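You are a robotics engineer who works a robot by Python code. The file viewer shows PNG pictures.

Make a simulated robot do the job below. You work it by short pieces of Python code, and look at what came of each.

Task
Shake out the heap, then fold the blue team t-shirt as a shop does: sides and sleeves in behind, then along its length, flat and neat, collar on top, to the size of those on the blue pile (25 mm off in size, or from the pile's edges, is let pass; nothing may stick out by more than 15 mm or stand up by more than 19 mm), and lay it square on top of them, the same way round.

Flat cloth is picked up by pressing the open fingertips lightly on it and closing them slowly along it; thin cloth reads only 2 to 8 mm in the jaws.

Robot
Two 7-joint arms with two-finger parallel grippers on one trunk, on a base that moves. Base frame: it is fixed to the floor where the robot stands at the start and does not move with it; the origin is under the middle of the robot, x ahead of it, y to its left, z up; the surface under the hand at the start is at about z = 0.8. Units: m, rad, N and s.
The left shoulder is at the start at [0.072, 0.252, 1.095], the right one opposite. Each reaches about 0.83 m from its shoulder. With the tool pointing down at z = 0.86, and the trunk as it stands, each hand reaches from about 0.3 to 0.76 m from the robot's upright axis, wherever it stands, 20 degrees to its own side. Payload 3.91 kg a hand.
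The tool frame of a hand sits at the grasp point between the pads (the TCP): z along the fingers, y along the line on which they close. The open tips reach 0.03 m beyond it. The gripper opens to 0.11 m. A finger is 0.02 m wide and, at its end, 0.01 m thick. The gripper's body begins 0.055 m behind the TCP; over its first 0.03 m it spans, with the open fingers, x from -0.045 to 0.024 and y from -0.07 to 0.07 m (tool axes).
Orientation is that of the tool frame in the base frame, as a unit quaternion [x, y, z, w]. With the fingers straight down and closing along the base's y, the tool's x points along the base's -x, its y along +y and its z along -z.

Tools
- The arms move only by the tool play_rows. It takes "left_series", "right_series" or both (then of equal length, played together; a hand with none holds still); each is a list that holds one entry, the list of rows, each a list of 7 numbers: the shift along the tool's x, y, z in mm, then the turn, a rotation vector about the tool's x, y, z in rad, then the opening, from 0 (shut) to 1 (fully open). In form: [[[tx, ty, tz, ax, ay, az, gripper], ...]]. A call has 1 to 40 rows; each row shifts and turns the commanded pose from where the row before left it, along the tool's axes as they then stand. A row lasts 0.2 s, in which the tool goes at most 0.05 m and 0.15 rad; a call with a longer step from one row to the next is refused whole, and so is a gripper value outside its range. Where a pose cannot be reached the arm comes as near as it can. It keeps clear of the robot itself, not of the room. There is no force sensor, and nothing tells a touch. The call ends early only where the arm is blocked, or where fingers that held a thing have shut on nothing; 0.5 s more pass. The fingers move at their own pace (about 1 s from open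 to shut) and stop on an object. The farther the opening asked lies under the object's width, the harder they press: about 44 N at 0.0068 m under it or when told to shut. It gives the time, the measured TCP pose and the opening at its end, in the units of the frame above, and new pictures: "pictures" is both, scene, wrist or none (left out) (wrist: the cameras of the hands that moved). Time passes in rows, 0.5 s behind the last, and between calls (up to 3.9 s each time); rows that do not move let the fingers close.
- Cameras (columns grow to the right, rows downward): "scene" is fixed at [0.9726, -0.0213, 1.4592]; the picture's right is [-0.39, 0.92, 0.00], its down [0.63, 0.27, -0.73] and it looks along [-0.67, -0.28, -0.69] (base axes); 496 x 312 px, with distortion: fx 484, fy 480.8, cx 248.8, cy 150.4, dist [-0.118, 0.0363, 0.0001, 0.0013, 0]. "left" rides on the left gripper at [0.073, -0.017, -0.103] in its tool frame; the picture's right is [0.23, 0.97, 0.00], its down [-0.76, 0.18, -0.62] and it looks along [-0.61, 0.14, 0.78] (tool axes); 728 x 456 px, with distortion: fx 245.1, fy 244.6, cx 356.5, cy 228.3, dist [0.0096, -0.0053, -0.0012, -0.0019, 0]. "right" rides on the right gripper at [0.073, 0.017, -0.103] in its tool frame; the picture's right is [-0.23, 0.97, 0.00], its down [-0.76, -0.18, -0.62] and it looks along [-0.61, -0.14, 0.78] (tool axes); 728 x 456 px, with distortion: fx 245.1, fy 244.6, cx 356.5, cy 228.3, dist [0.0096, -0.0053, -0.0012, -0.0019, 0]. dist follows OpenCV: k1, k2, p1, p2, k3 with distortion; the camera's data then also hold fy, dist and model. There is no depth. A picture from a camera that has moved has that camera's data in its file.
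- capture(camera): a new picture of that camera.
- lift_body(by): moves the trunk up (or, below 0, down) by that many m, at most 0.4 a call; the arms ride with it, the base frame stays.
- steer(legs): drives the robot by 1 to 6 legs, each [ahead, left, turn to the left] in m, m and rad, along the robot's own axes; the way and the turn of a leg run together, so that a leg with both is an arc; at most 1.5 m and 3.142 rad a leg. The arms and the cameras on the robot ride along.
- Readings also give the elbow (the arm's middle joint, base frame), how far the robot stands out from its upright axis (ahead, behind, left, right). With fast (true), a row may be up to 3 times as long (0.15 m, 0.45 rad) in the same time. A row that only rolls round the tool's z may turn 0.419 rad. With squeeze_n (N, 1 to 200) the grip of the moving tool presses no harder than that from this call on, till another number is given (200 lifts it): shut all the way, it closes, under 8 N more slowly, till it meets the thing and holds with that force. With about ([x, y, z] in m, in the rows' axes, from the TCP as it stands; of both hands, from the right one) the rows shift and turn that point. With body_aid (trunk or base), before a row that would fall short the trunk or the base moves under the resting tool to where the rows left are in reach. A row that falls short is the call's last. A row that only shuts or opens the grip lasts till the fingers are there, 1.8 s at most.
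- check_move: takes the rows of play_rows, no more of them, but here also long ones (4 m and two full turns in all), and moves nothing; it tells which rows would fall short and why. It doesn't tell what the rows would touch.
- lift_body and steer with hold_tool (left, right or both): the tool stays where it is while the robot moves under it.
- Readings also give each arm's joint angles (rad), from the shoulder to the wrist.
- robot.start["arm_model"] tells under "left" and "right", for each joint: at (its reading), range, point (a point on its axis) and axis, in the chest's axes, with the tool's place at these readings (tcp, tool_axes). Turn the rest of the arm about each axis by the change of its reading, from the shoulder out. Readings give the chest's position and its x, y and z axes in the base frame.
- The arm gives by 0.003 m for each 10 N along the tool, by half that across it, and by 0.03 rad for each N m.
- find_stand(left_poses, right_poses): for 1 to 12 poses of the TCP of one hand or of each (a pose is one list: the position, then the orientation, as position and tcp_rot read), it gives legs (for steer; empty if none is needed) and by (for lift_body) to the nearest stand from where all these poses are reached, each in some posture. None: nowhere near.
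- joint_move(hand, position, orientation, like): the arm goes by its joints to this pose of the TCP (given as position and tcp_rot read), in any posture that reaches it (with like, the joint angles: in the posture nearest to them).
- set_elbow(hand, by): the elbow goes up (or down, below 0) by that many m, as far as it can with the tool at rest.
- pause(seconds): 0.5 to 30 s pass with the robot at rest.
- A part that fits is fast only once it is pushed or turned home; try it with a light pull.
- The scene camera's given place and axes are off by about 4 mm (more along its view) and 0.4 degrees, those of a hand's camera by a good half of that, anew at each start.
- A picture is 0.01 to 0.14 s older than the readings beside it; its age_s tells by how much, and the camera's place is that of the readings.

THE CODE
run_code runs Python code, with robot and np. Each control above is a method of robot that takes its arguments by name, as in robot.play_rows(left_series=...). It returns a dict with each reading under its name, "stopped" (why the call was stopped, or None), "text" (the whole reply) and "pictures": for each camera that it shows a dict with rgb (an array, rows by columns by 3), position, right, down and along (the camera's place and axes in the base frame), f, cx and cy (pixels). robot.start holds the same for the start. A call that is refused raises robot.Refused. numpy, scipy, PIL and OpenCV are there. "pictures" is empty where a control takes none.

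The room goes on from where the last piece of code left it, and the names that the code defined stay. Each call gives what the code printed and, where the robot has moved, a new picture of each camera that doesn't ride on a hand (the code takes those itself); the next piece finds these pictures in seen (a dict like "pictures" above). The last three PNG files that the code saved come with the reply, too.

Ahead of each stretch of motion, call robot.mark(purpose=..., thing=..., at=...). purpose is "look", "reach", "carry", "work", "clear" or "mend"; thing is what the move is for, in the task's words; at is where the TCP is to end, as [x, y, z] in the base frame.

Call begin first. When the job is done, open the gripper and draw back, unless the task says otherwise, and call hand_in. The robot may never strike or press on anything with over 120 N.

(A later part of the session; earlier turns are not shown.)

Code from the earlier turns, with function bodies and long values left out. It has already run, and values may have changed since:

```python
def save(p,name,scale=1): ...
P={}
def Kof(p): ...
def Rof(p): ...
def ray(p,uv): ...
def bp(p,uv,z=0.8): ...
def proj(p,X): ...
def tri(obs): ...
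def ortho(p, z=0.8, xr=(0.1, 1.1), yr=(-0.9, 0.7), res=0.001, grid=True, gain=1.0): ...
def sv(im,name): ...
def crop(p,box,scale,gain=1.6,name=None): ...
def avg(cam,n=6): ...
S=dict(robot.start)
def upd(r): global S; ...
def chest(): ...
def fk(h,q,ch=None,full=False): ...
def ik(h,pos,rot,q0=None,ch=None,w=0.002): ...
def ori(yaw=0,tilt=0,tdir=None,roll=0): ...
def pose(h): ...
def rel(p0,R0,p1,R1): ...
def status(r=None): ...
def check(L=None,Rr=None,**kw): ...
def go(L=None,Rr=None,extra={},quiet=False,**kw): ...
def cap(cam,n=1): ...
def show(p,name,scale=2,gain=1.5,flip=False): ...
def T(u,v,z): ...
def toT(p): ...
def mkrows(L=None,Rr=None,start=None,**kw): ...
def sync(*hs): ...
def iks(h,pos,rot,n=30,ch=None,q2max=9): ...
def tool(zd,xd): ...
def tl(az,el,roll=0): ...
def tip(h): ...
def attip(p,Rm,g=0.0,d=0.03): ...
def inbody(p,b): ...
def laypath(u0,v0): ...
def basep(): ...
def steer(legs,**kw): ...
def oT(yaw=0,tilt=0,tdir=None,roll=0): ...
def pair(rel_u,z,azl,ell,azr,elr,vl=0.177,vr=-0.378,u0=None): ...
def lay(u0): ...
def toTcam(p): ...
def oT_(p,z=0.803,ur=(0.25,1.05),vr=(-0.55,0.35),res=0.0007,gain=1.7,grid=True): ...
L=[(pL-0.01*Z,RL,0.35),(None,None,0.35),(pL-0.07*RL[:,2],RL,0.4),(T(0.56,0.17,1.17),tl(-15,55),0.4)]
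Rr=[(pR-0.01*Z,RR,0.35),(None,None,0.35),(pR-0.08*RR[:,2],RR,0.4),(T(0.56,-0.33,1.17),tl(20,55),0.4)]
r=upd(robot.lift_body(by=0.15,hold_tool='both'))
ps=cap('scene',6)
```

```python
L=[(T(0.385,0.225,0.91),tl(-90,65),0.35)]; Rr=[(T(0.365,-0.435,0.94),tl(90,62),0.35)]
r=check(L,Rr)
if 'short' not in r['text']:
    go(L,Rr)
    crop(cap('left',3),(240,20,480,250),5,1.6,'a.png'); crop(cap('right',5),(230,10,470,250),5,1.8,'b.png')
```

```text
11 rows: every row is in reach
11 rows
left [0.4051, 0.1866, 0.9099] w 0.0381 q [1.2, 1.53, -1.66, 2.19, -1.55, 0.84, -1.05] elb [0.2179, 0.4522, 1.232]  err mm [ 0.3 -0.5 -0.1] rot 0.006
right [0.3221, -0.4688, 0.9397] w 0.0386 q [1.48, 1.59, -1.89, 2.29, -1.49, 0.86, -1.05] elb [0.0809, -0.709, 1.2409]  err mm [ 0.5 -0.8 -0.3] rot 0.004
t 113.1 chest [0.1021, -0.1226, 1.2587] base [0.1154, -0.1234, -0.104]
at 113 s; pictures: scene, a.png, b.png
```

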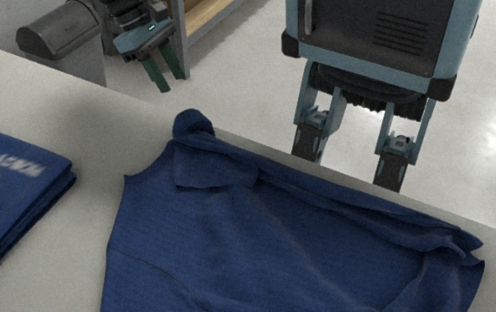

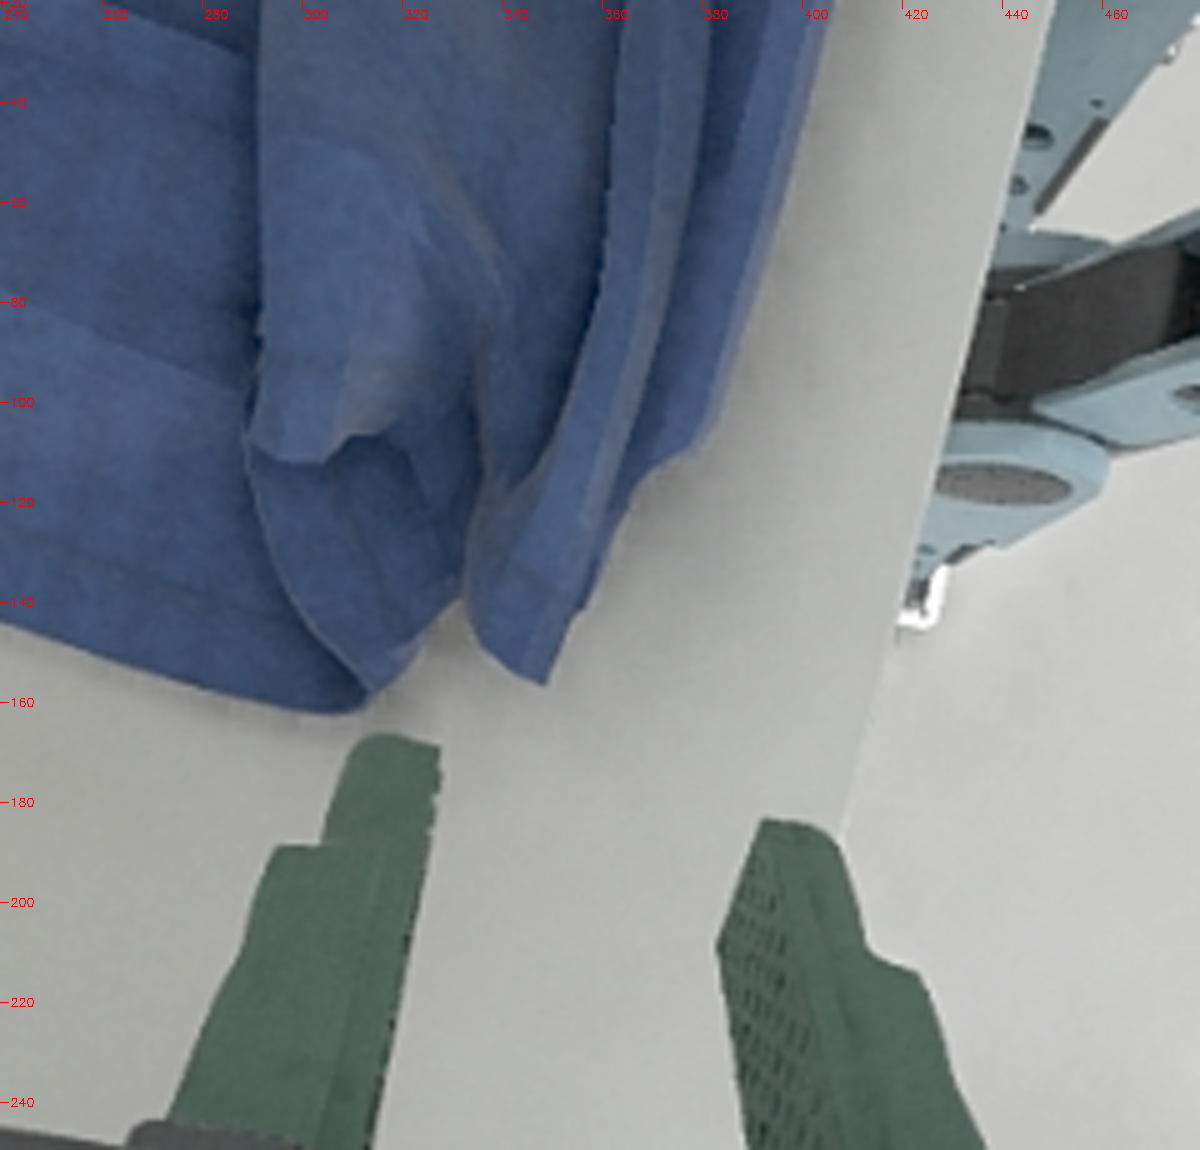

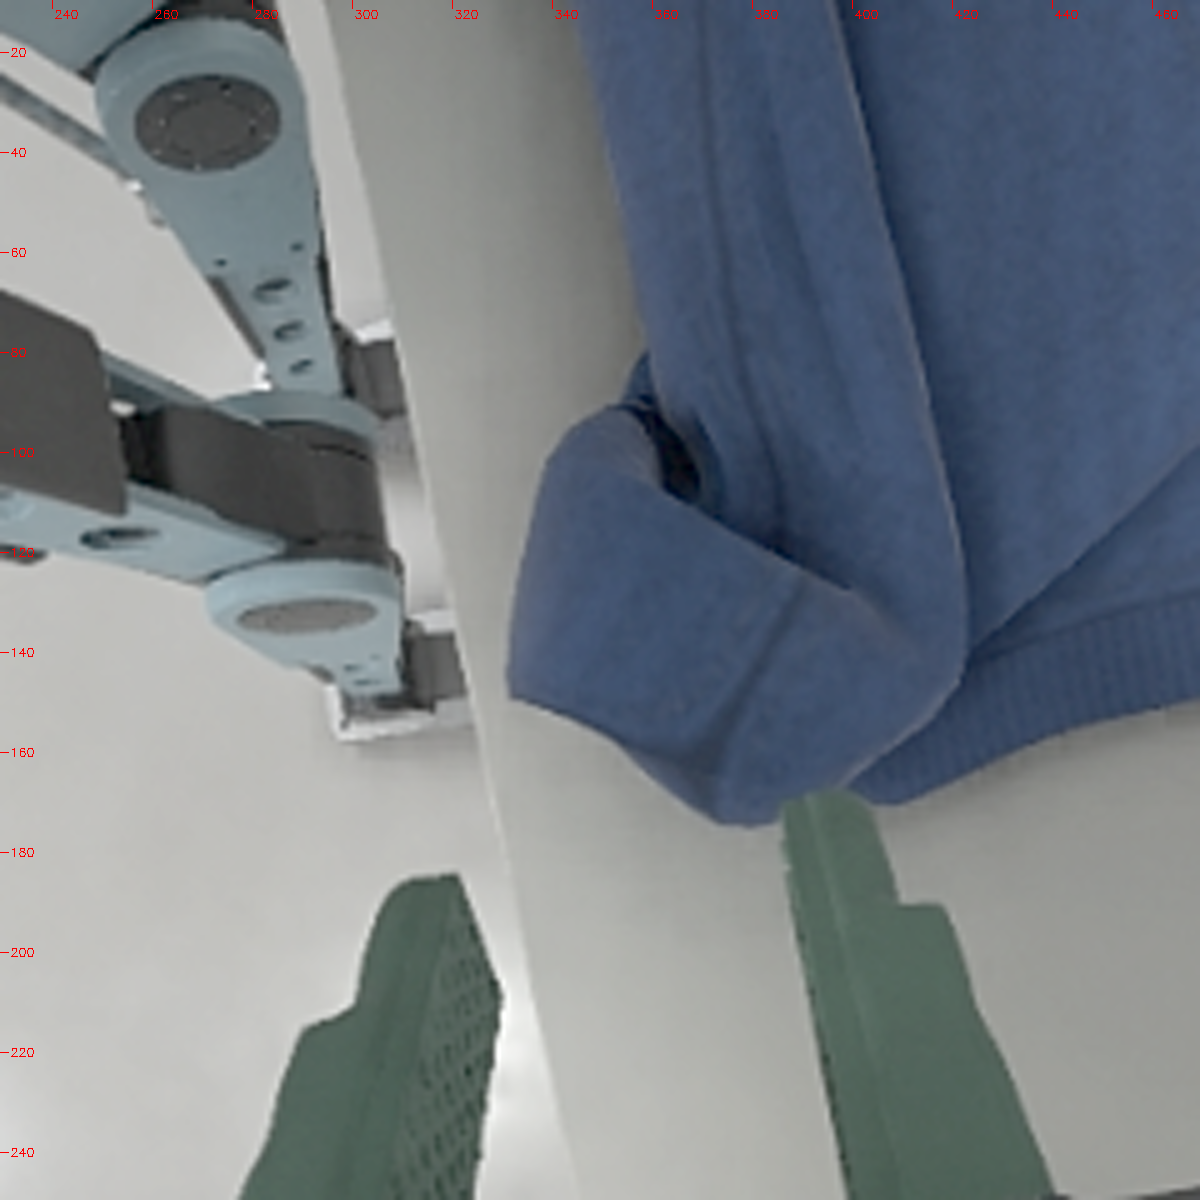

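```python
def enh(p,box,scale,name,lo=1,hi=99.0):
    im=p['rgb'][box[1]:box[3],box[0]:box[2]].astype(float)
    m=(im[...,2]>im[...,0]*1.35); g=im[...,2]*0.6+im[...,1]*0.4
    a,b=np.percentile(g[m],[lo,hi]); g=np.clip((g-a)/(b-a),0,1)*235
    out=np.dstack([g,g,g]); out[~m]=im[~m]*np.array([1,0.9,0.7])
    q=dict(p); full=p['rgb'].copy(); full[box[1]:box[3],box[0]:box[2]]=out.astype(np.uint8); q['rgb']=full
    crop(q,box,scale,1.0,name)
pl=cap('left',12); pr=P['right']; ps=cap('scene',4)
enh(pl,(320,10,420,170),7,'a.png',3,99.7)
for nm,obs in {'ridge tip':[(pl,(348.5,156)),(ps,(482.5,243.5))],'back hem corner':[(pl,(313,158)),(ps,(483.5,260))],'flap':[(pl,(299,111)),(ps,(464,257))],
 'junction':[(pr,(370,161)),(ps,(181.5,113))],'armhole top':[(pr,(390,126)),(ps,(187.5,127))]}.items():
    X,e=tri(obs); print(nm,toT(X).round(4),np.round(e,4))
print(toT(bp(pl,[(356,142),(366,117),(378,110),(333,138)],0.808)).round(3))
```

```text
ridge tip [0.39   0.1927 0.8202] [0.0021 0.0021]
back hem corner [0.4186 0.2005 0.8152] [0.0021 0.0021]
flap [0.4343 0.1689 0.8241] [0.0025 0.0025]
junction [ 0.373  -0.4013  0.853 ] [0.0009 0.0009]
armhole top [ 0.394  -0.3752  0.8421] [0.0017 0.0017]
[[0.385 0.177 0.808]
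 [0.38  0.156 0.808]
 [0.371 0.148 0.808]
 [0.405 0.178 0.808]]
at 113 s; pictures: a.png
```

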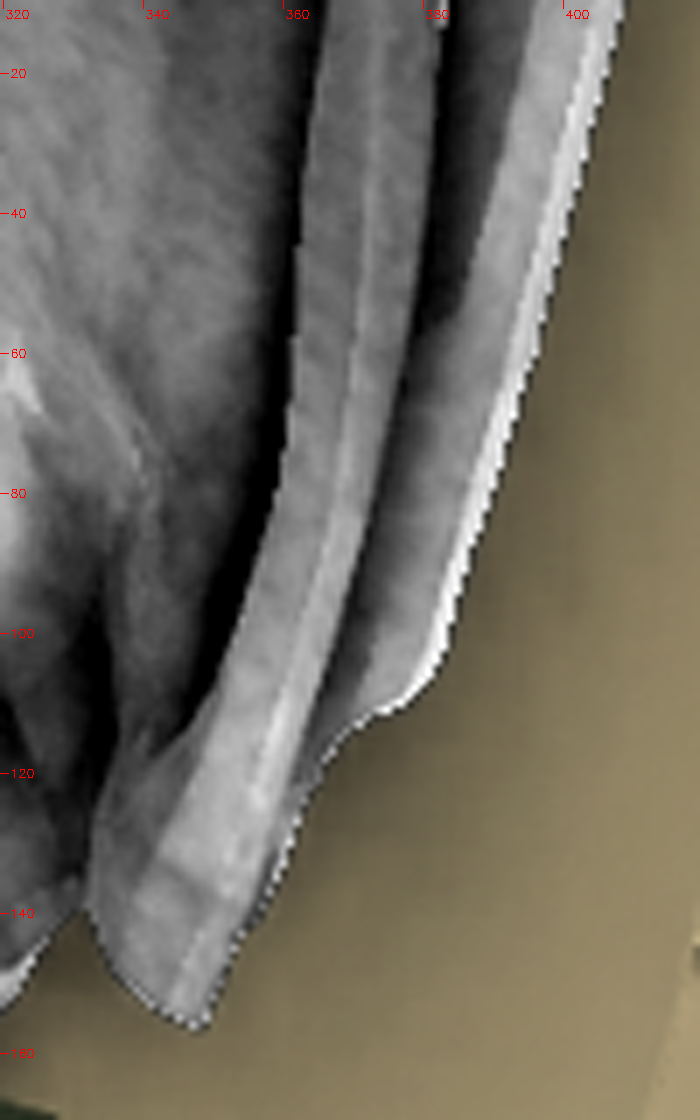

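```python
RLg=tl(-95,65); RRg=tl(85,25,90)
L=[attip(T(0.392,0.196,0.835),RLg,0.24)]; Rr=[attip(T(0.372,-0.45,0.872),RRg,0.3)]
r=check(L,Rr)
if 'short' not in r['text']:
    go(L,Rr,rstep=0.15)
    pl2=cap('left',3); pr2=cap('right',5)
    crop(pl2,(260,70,440,240),6,1.6,'a.png'); crop(pr2,(230,30,490,260),5,1.8,'b.png')
```

```text
14 rows: every row is in reach
12 rows
left [0.4122, 0.1696, 0.8622] w 0.0261 q [1.21, 1.39, -1.78, 2.08, -1.6, 0.76, -1.1] elb [0.2552, 0.4389, 1.207]  err mm [ 0.9 -0.4  0. ] rot 0.003
right [0.3231, -0.5109, 0.8845] w 0.0326 q [1.32, 1.45, -2.13, 1.71, -0.16, 0.94, -0.85] elb [0.1149, -0.706, 1.216]  err mm [ 0.9 -0.6 -0.2] rot 0.003
t 116.1 chest [0.1024, -0.1225, 1.2586] base [0.1154, -0.1234, -0.104]
at 116 s; pictures: scene, a.png, b.png
```

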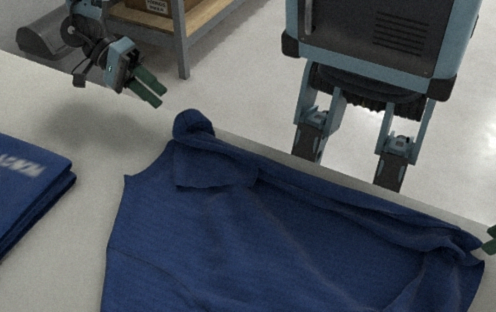

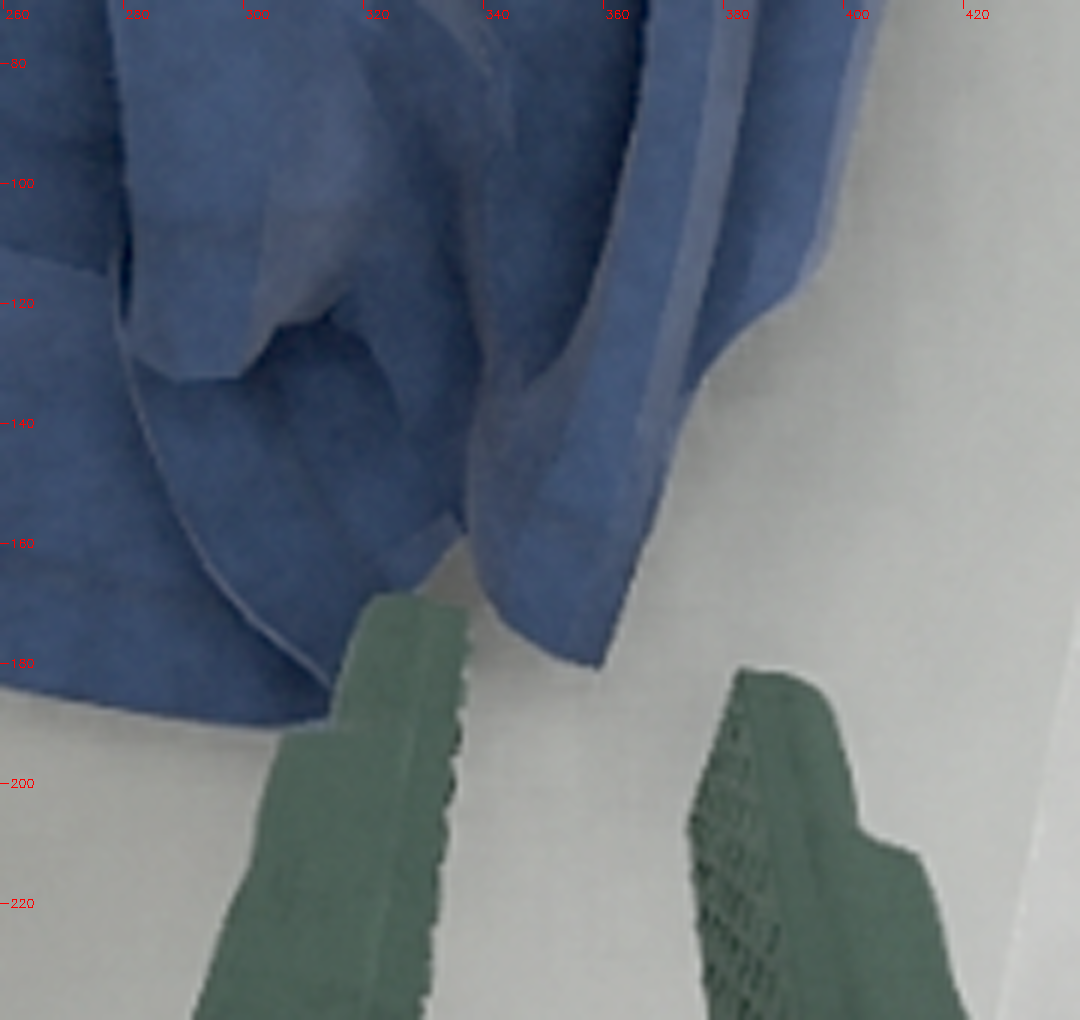

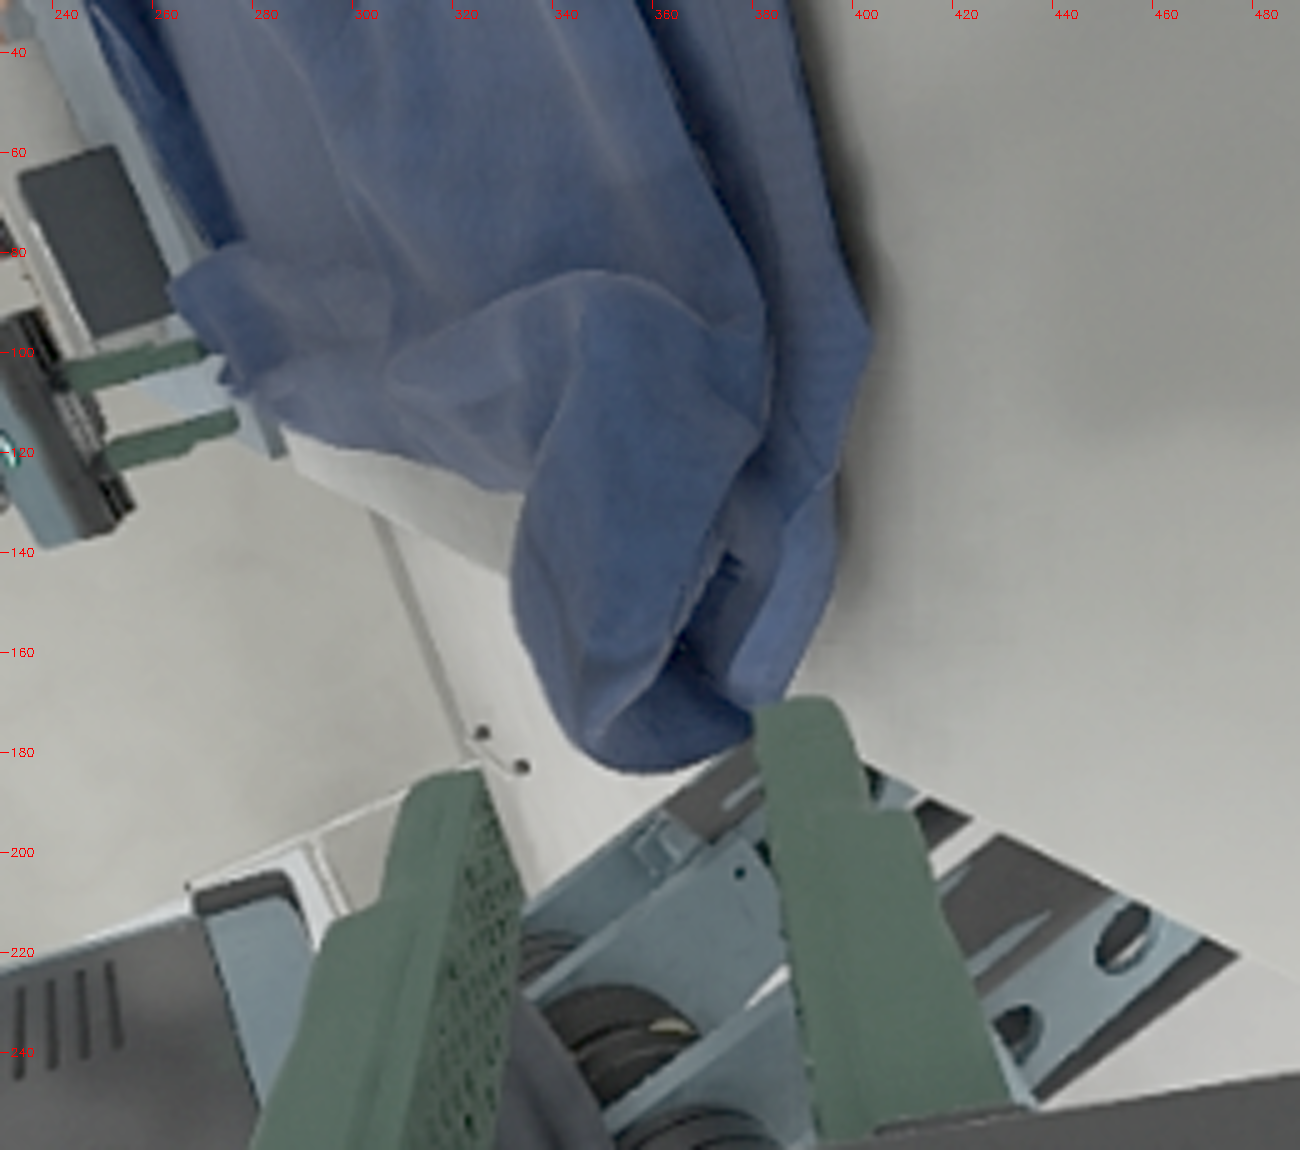

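```python
for nm,obs in {'ridge tip':[(pl,(348.5,156)),(pl2,(359.5,180.5)),(ps,(482.5,243.5))],'notch':[(pl,(333,138)),(pl2,(337,158))],'stitch':[(pl,(346,135.5)),(pl2,(357,156))],
 'junction':[(pr,(370,161)),(pr2,(344,158))]}.items():
    X,e=tri(obs); print(nm,toT(X).round(4),np.round(e,4))
def atv(p,uv,v): 
    q=toTcam(p); d=ray(q,uv); o=q['position']; return o+d*((v-o[1])/d[:,1])[:,None]
print(atv(pr2,[(365,157),(372,135),(380,115),(350,176),(333,145),(376,162),(388,133)],-0.405).round(3))
print(atv(pr2,[(376,162),(388,133),(385,170),(396,130)],-0.39).round(3))
```

```text
ridge tip [0.3898 0.1922 0.8199] [0.0015 0.0012 0.0026]
notch [0.4052 0.1778 0.8006] [0.0004 0.0004]
stitch [0.3947 0.1766 0.8327] [0.0005 0.0005]
junction [ 0.3758 -0.4018  0.8594] [0.002 0.002]
[[ 0.373 -0.405  0.844]
 [ 0.387 -0.405  0.834]
 [ 0.398 -0.405  0.824]
 [ 0.364 -0.405  0.86 ]
 [ 0.391 -0.405  0.865]
 [ 0.366 -0.405  0.836]
 [ 0.384 -0.405  0.82 ]]
[[ 0.36  -0.39   0.829]
 [ 0.379 -0.39   0.812]
 [ 0.35  -0.39   0.822]
 [ 0.379 -0.39   0.805]]
at 116 s; pictures: none, as the robot has not moved
```

```python
L=[attip(T(0.392,0.187,0.823),RLg,0.26),attip(T(0.392,0.180,0.811),RLg,0.26)]; Rr=[attip(T(0.372,-0.415,0.859),RRg,0.37),attip(T(0.372,-0.381,0.856),RRg,0.37)]
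go(L,Rr,step=0.02)
pl3=cap('left',3); pr3=cap('right',5)
crop(pl3,(260,70,440,240),6,1.6,'a.png'); crop(pr3,(230,60,490,270),5,1.8,'b.png'); crop(cap('scene',3),(130,80,270,180),8,2.0,'c.png')
```

```text
4 rows
left [0.4104, 0.1544, 0.8374] w 0.0291 q [1.17, 1.32, -1.8, 2.05, -1.66, 0.71, -1.04] elb [0.2711, 0.4298, 1.192]  err mm [ 0.6  0.3 -0.8] rot 0.003
right [0.3296, -0.4422, 0.8689] w 0.0406 q [1.25, 1.36, -2.11, 1.84, -0.11, 0.72, -0.88] elb [0.141, -0.701, 1.1989]  err mm [ 0.8 -0.6  0.2] rot 0.003
t 117.3 chest [0.1026, -0.1225, 1.2585] base [0.1154, -0.1234, -0.104]
at 117 s; pictures: scene, a.png, b.png, c.png
```

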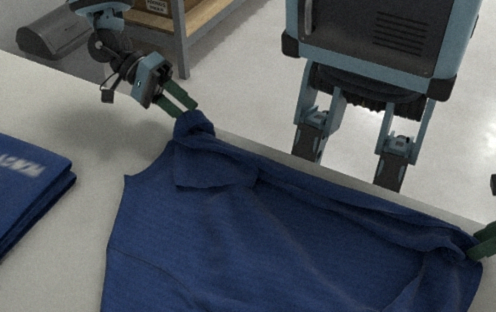

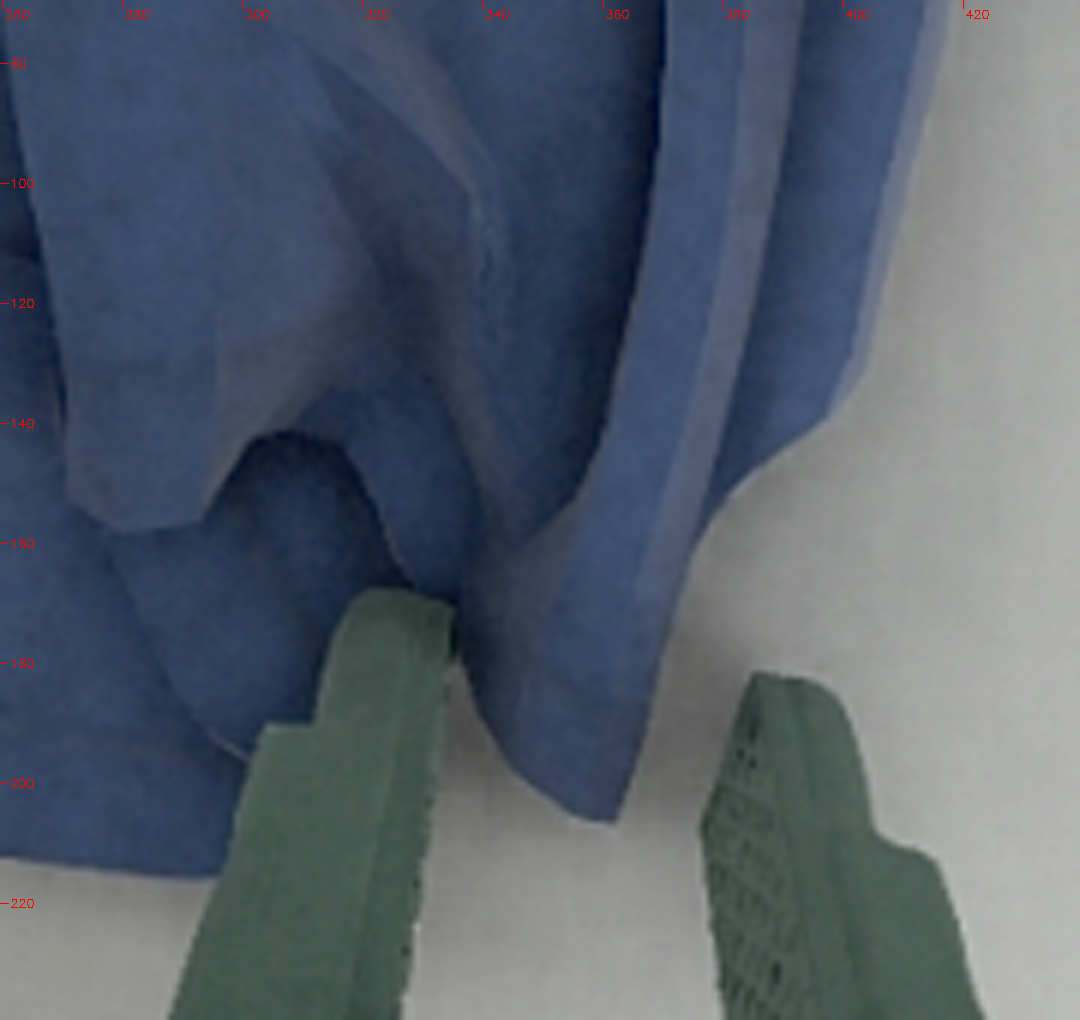

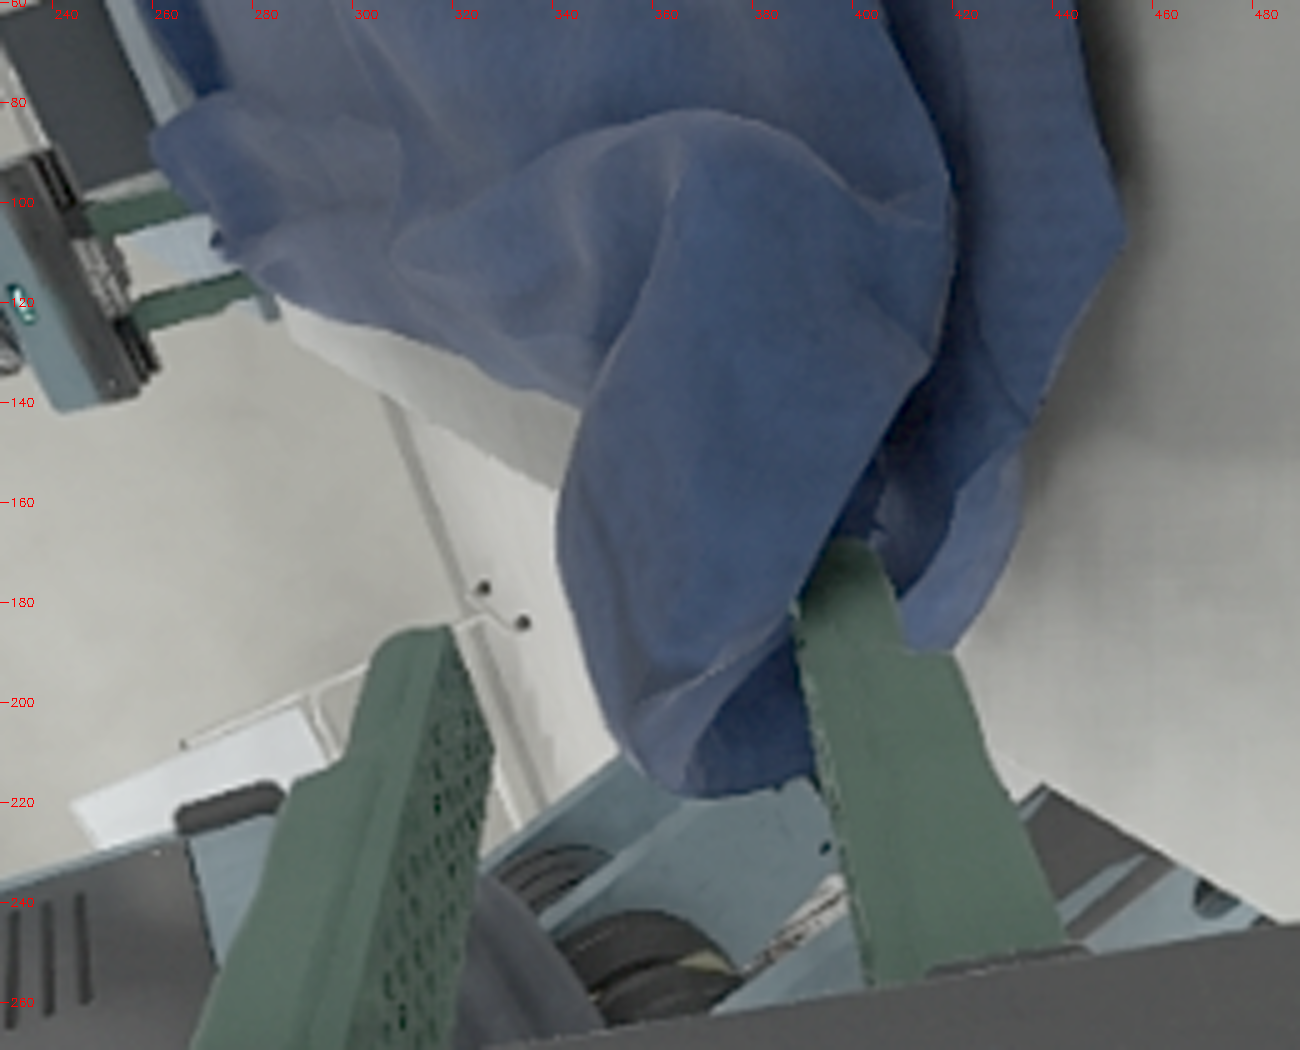

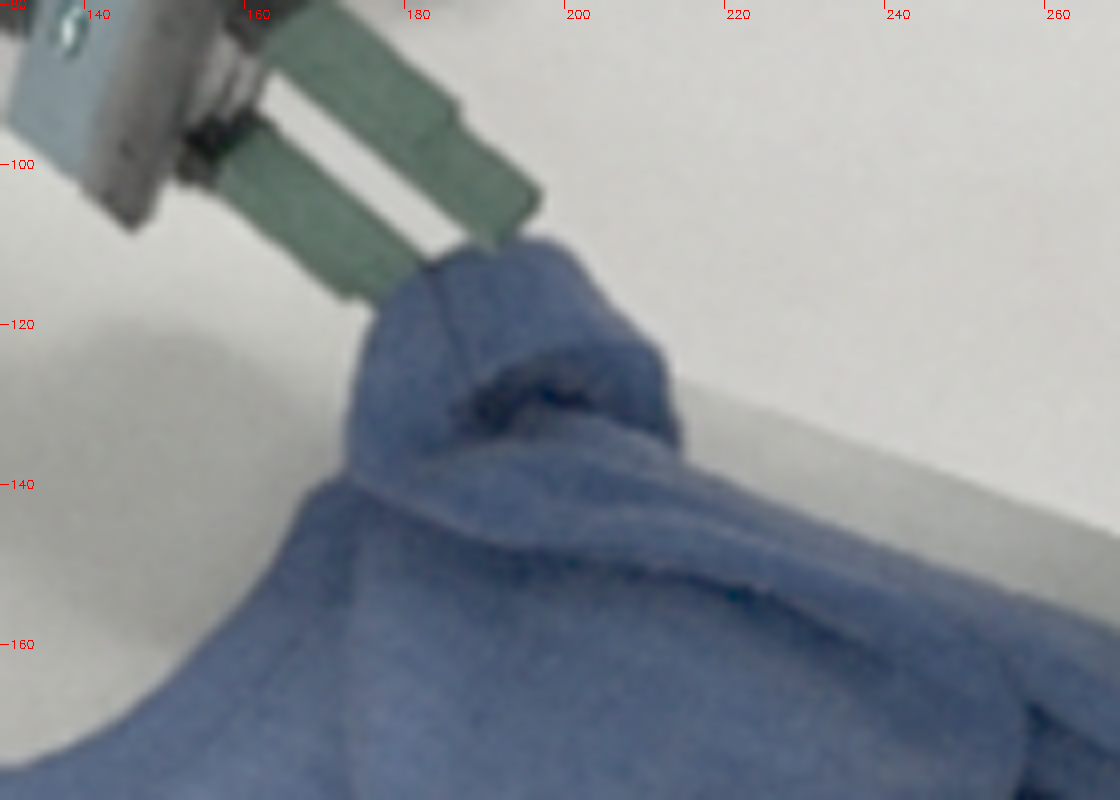

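```python
go([attip(T(0.392,0.180,0.812),RLg,0.0),(None,None,0.0)],[attip(T(0.372,-0.384,0.847),RRg,0.0),(None,None,0.0)],ns=[4,1])
robot.mark(purpose='work',thing='blue team t-shirt (lift it by its near side)',at=T(0.38,-0.39,0.96).tolist())
go([attip(T(0.40,0.185,0.95),tl(-90,55),0.0)],[attip(T(0.385,-0.384,0.96),tl(85,20,35),0.0)],step=0.03)
crop(cap('left',3),(200,20,520,270),4,1.6,'a.png'); crop(cap('right',5),(200,20,520,270),4,1.8,'b.png'); show(cap('scene',3),'c.png',3,1.7)
```

```text
5 rows
left [0.4103, 0.1545, 0.8386] w 0.0024 q [1.17, 1.32, -1.8, 2.05, -1.66, 0.71, -1.04] elb [0.2711, 0.4298, 1.192]  err mm [ 0.5  0.4 -0.6] rot 0.003
right [0.3291, -0.4458, 0.8595] w 0.0027 q [1.22, 1.34, -2.1, 1.8, -0.09, 0.74, -0.92] elb [0.1439, -0.7, 1.194]  err mm [ 0.6 -1.2 -0.2] rot 0.002
t 118.5 chest [0.1024, -0.1226, 1.2585] base [0.1154, -0.1234, -0.104]
8 rows
left [0.4179, 0.1628, 0.9741] w 0.0024 q [1.3, 1.57, -1.59, 2.22, -1.25, 0.9, -1.17] elb [0.2081, 0.455, 1.243]  err mm [ 0.4 -0.1 -0.5] rot 0.007
right [0.3412, -0.4477, 0.9694] w 0.0027 q [1.28, 1.56, -1.88, 2.01, -0.26, 0.84, -1.56] elb [0.0878, -0.7081, 1.233]  err mm [-0.1 -0.8 -0.9] rot 0.004
t 120.6 chest [0.1024, -0.1227, 1.2585] base [0.1154, -0.1234, -0.106]
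at 121 s; pictures: scene, a.png, b.png, c.png
```

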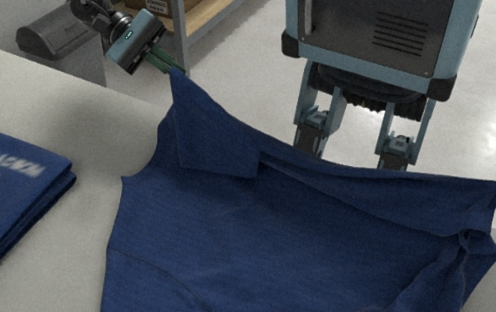

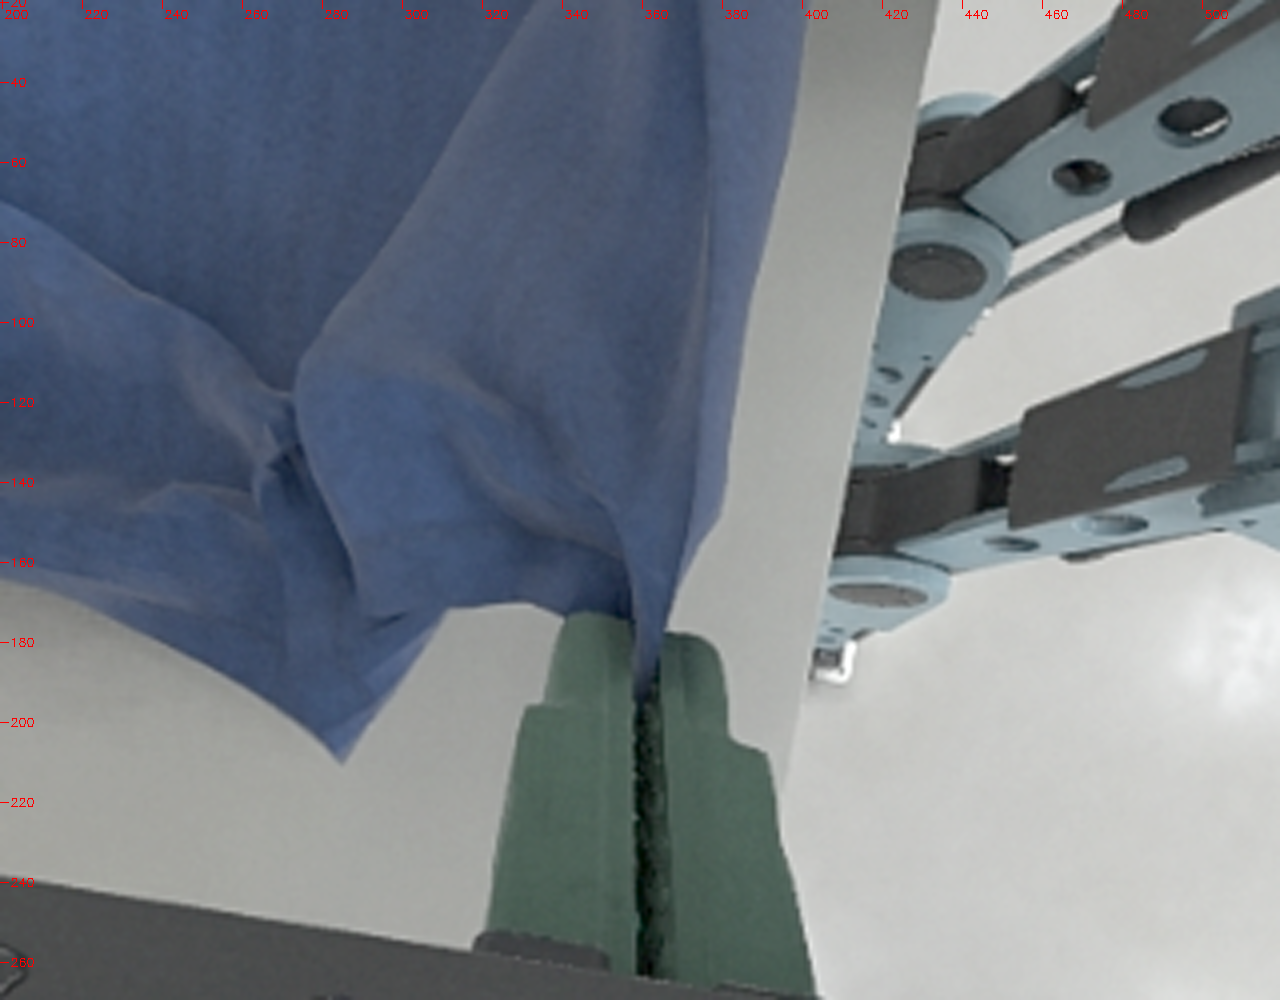

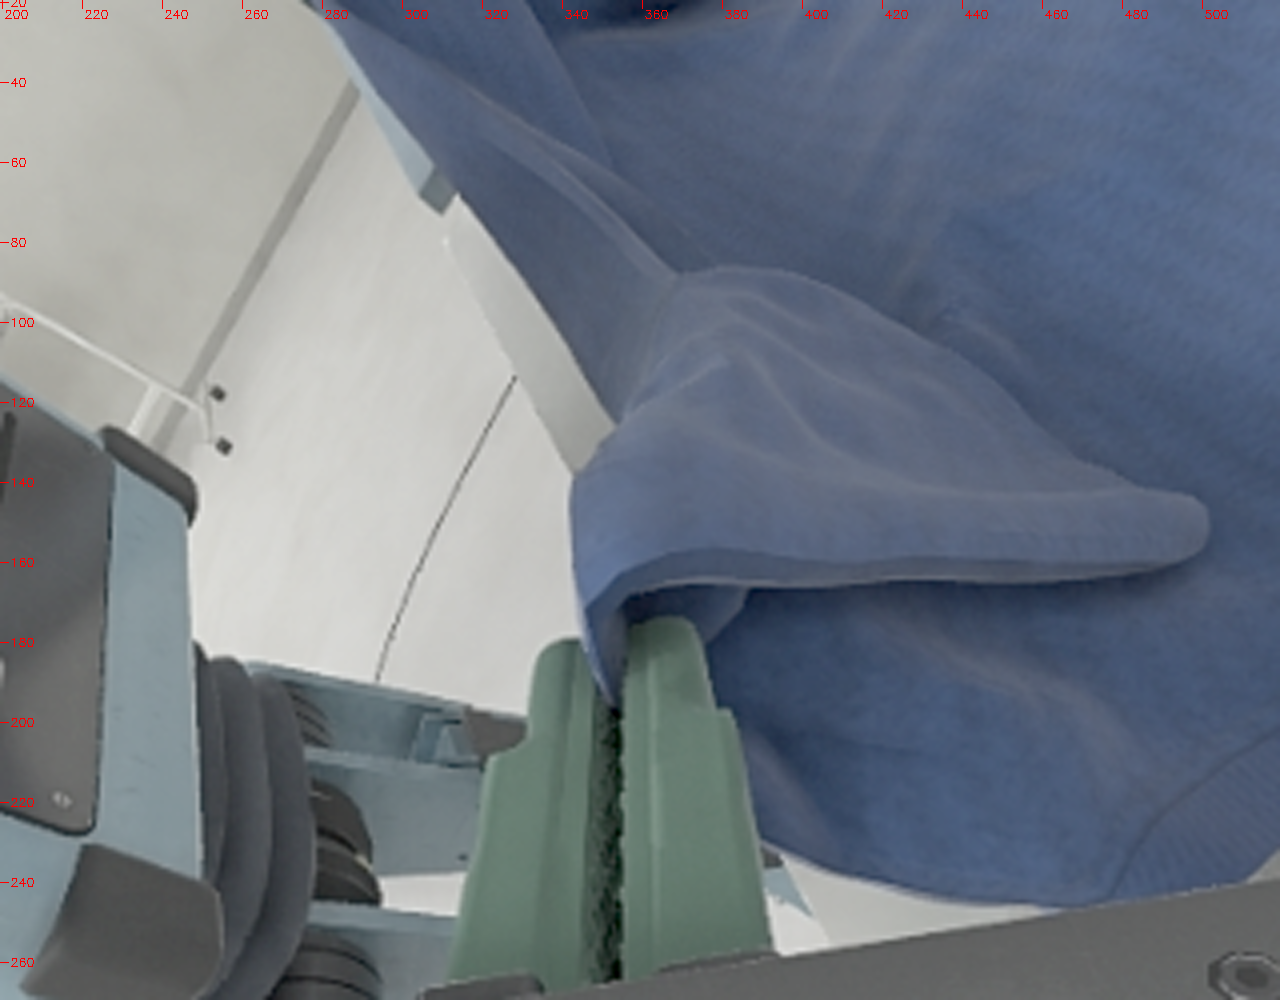

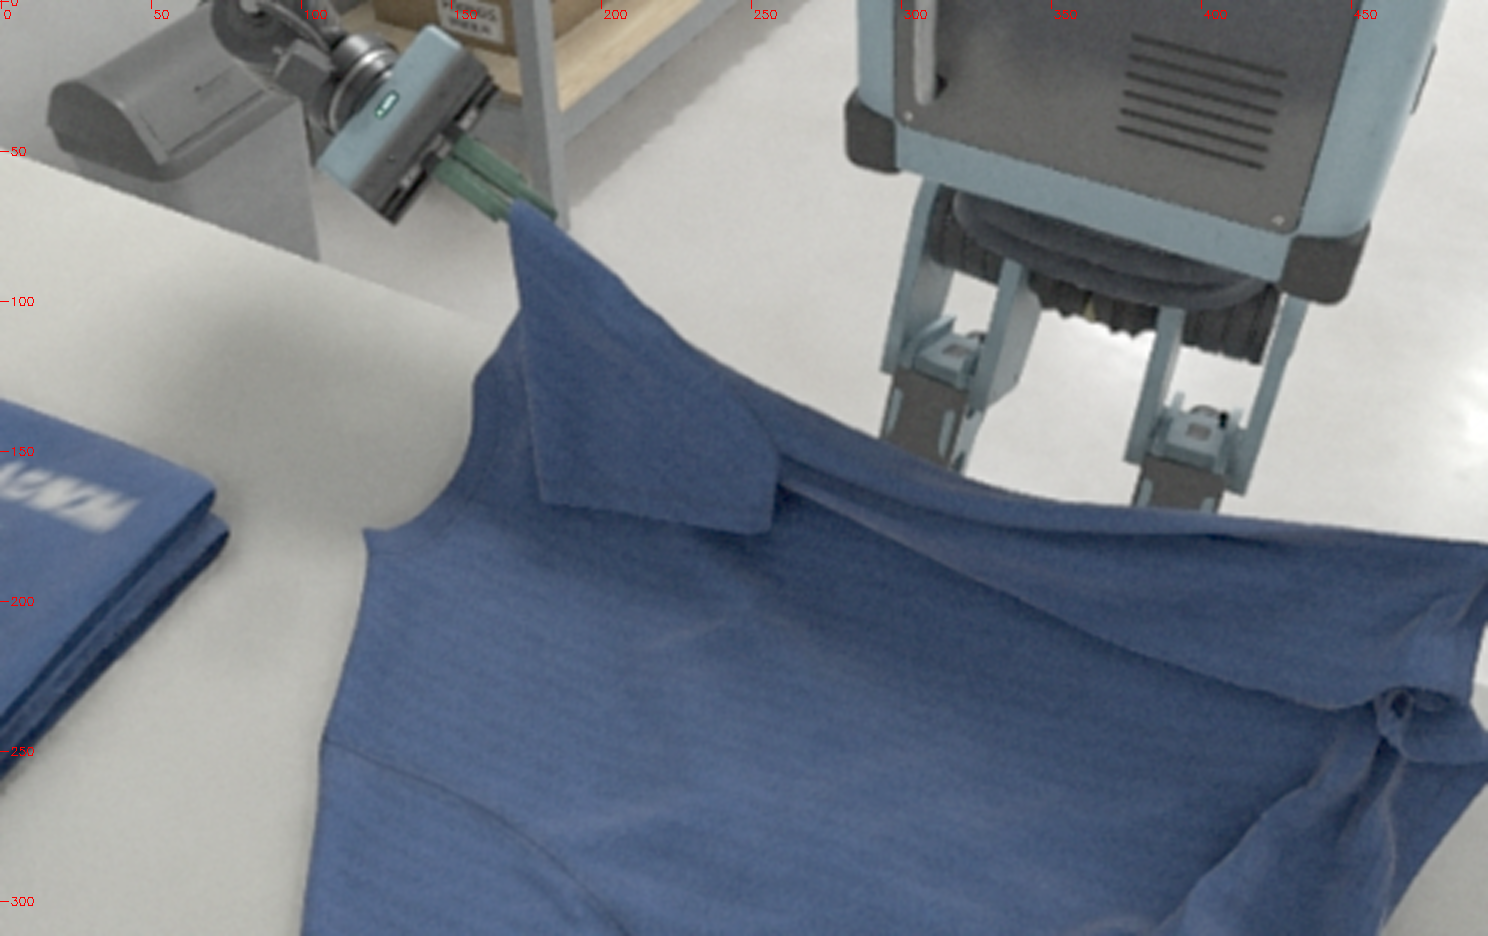

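```python
L=[attip(T(0.52,0.20,1.20),tl(-75,45)),attip(T(0.58,0.21,1.42),tl(-65,35))]; Rr=[attip(T(0.52,-0.378,1.20),tl(78,15,5)),attip(T(0.58,-0.372,1.41),tl(70,12))]
r=check(L,Rr)
if 'short' not in r['text']:
    robot.mark(purpose='work',thing='blue team t-shirt (hang it out from its side)',at=Rr[-1][0].tolist())
    go(L,Rr,step=0.04)
    show(cap('left',1),'a.png'); show(cap('right',2),'b.png'); show(cap('scene',3),'c.png',3,1.7)
```

```text
12 rows: every row is in reach
13 rows
left [0.5906, 0.1761, 1.4357] w 0.0024 q [2.08, 1.12, -1.13, 1.42, -0.9, 1.55, -0.51] elb [0.332, 0.3961, 1.328]  err mm [ 1.3 -0.5 -1.5] rot 0.003
right [0.5295, -0.4531, 1.4151] w 0.0027 q [2.08, 1.25, -1.42, 1.67, -0.48, 1.0, -0.8] elb [0.1869, -0.692, 1.308]  err mm [ 0.5 -0.7 -1.1] rot 0.005
t 124.3 chest [0.102, -0.1226, 1.2587] base [0.1153, -0.1234, -0.104]
at 126 s; pictures: scene, a.png, b.png, c.png
```

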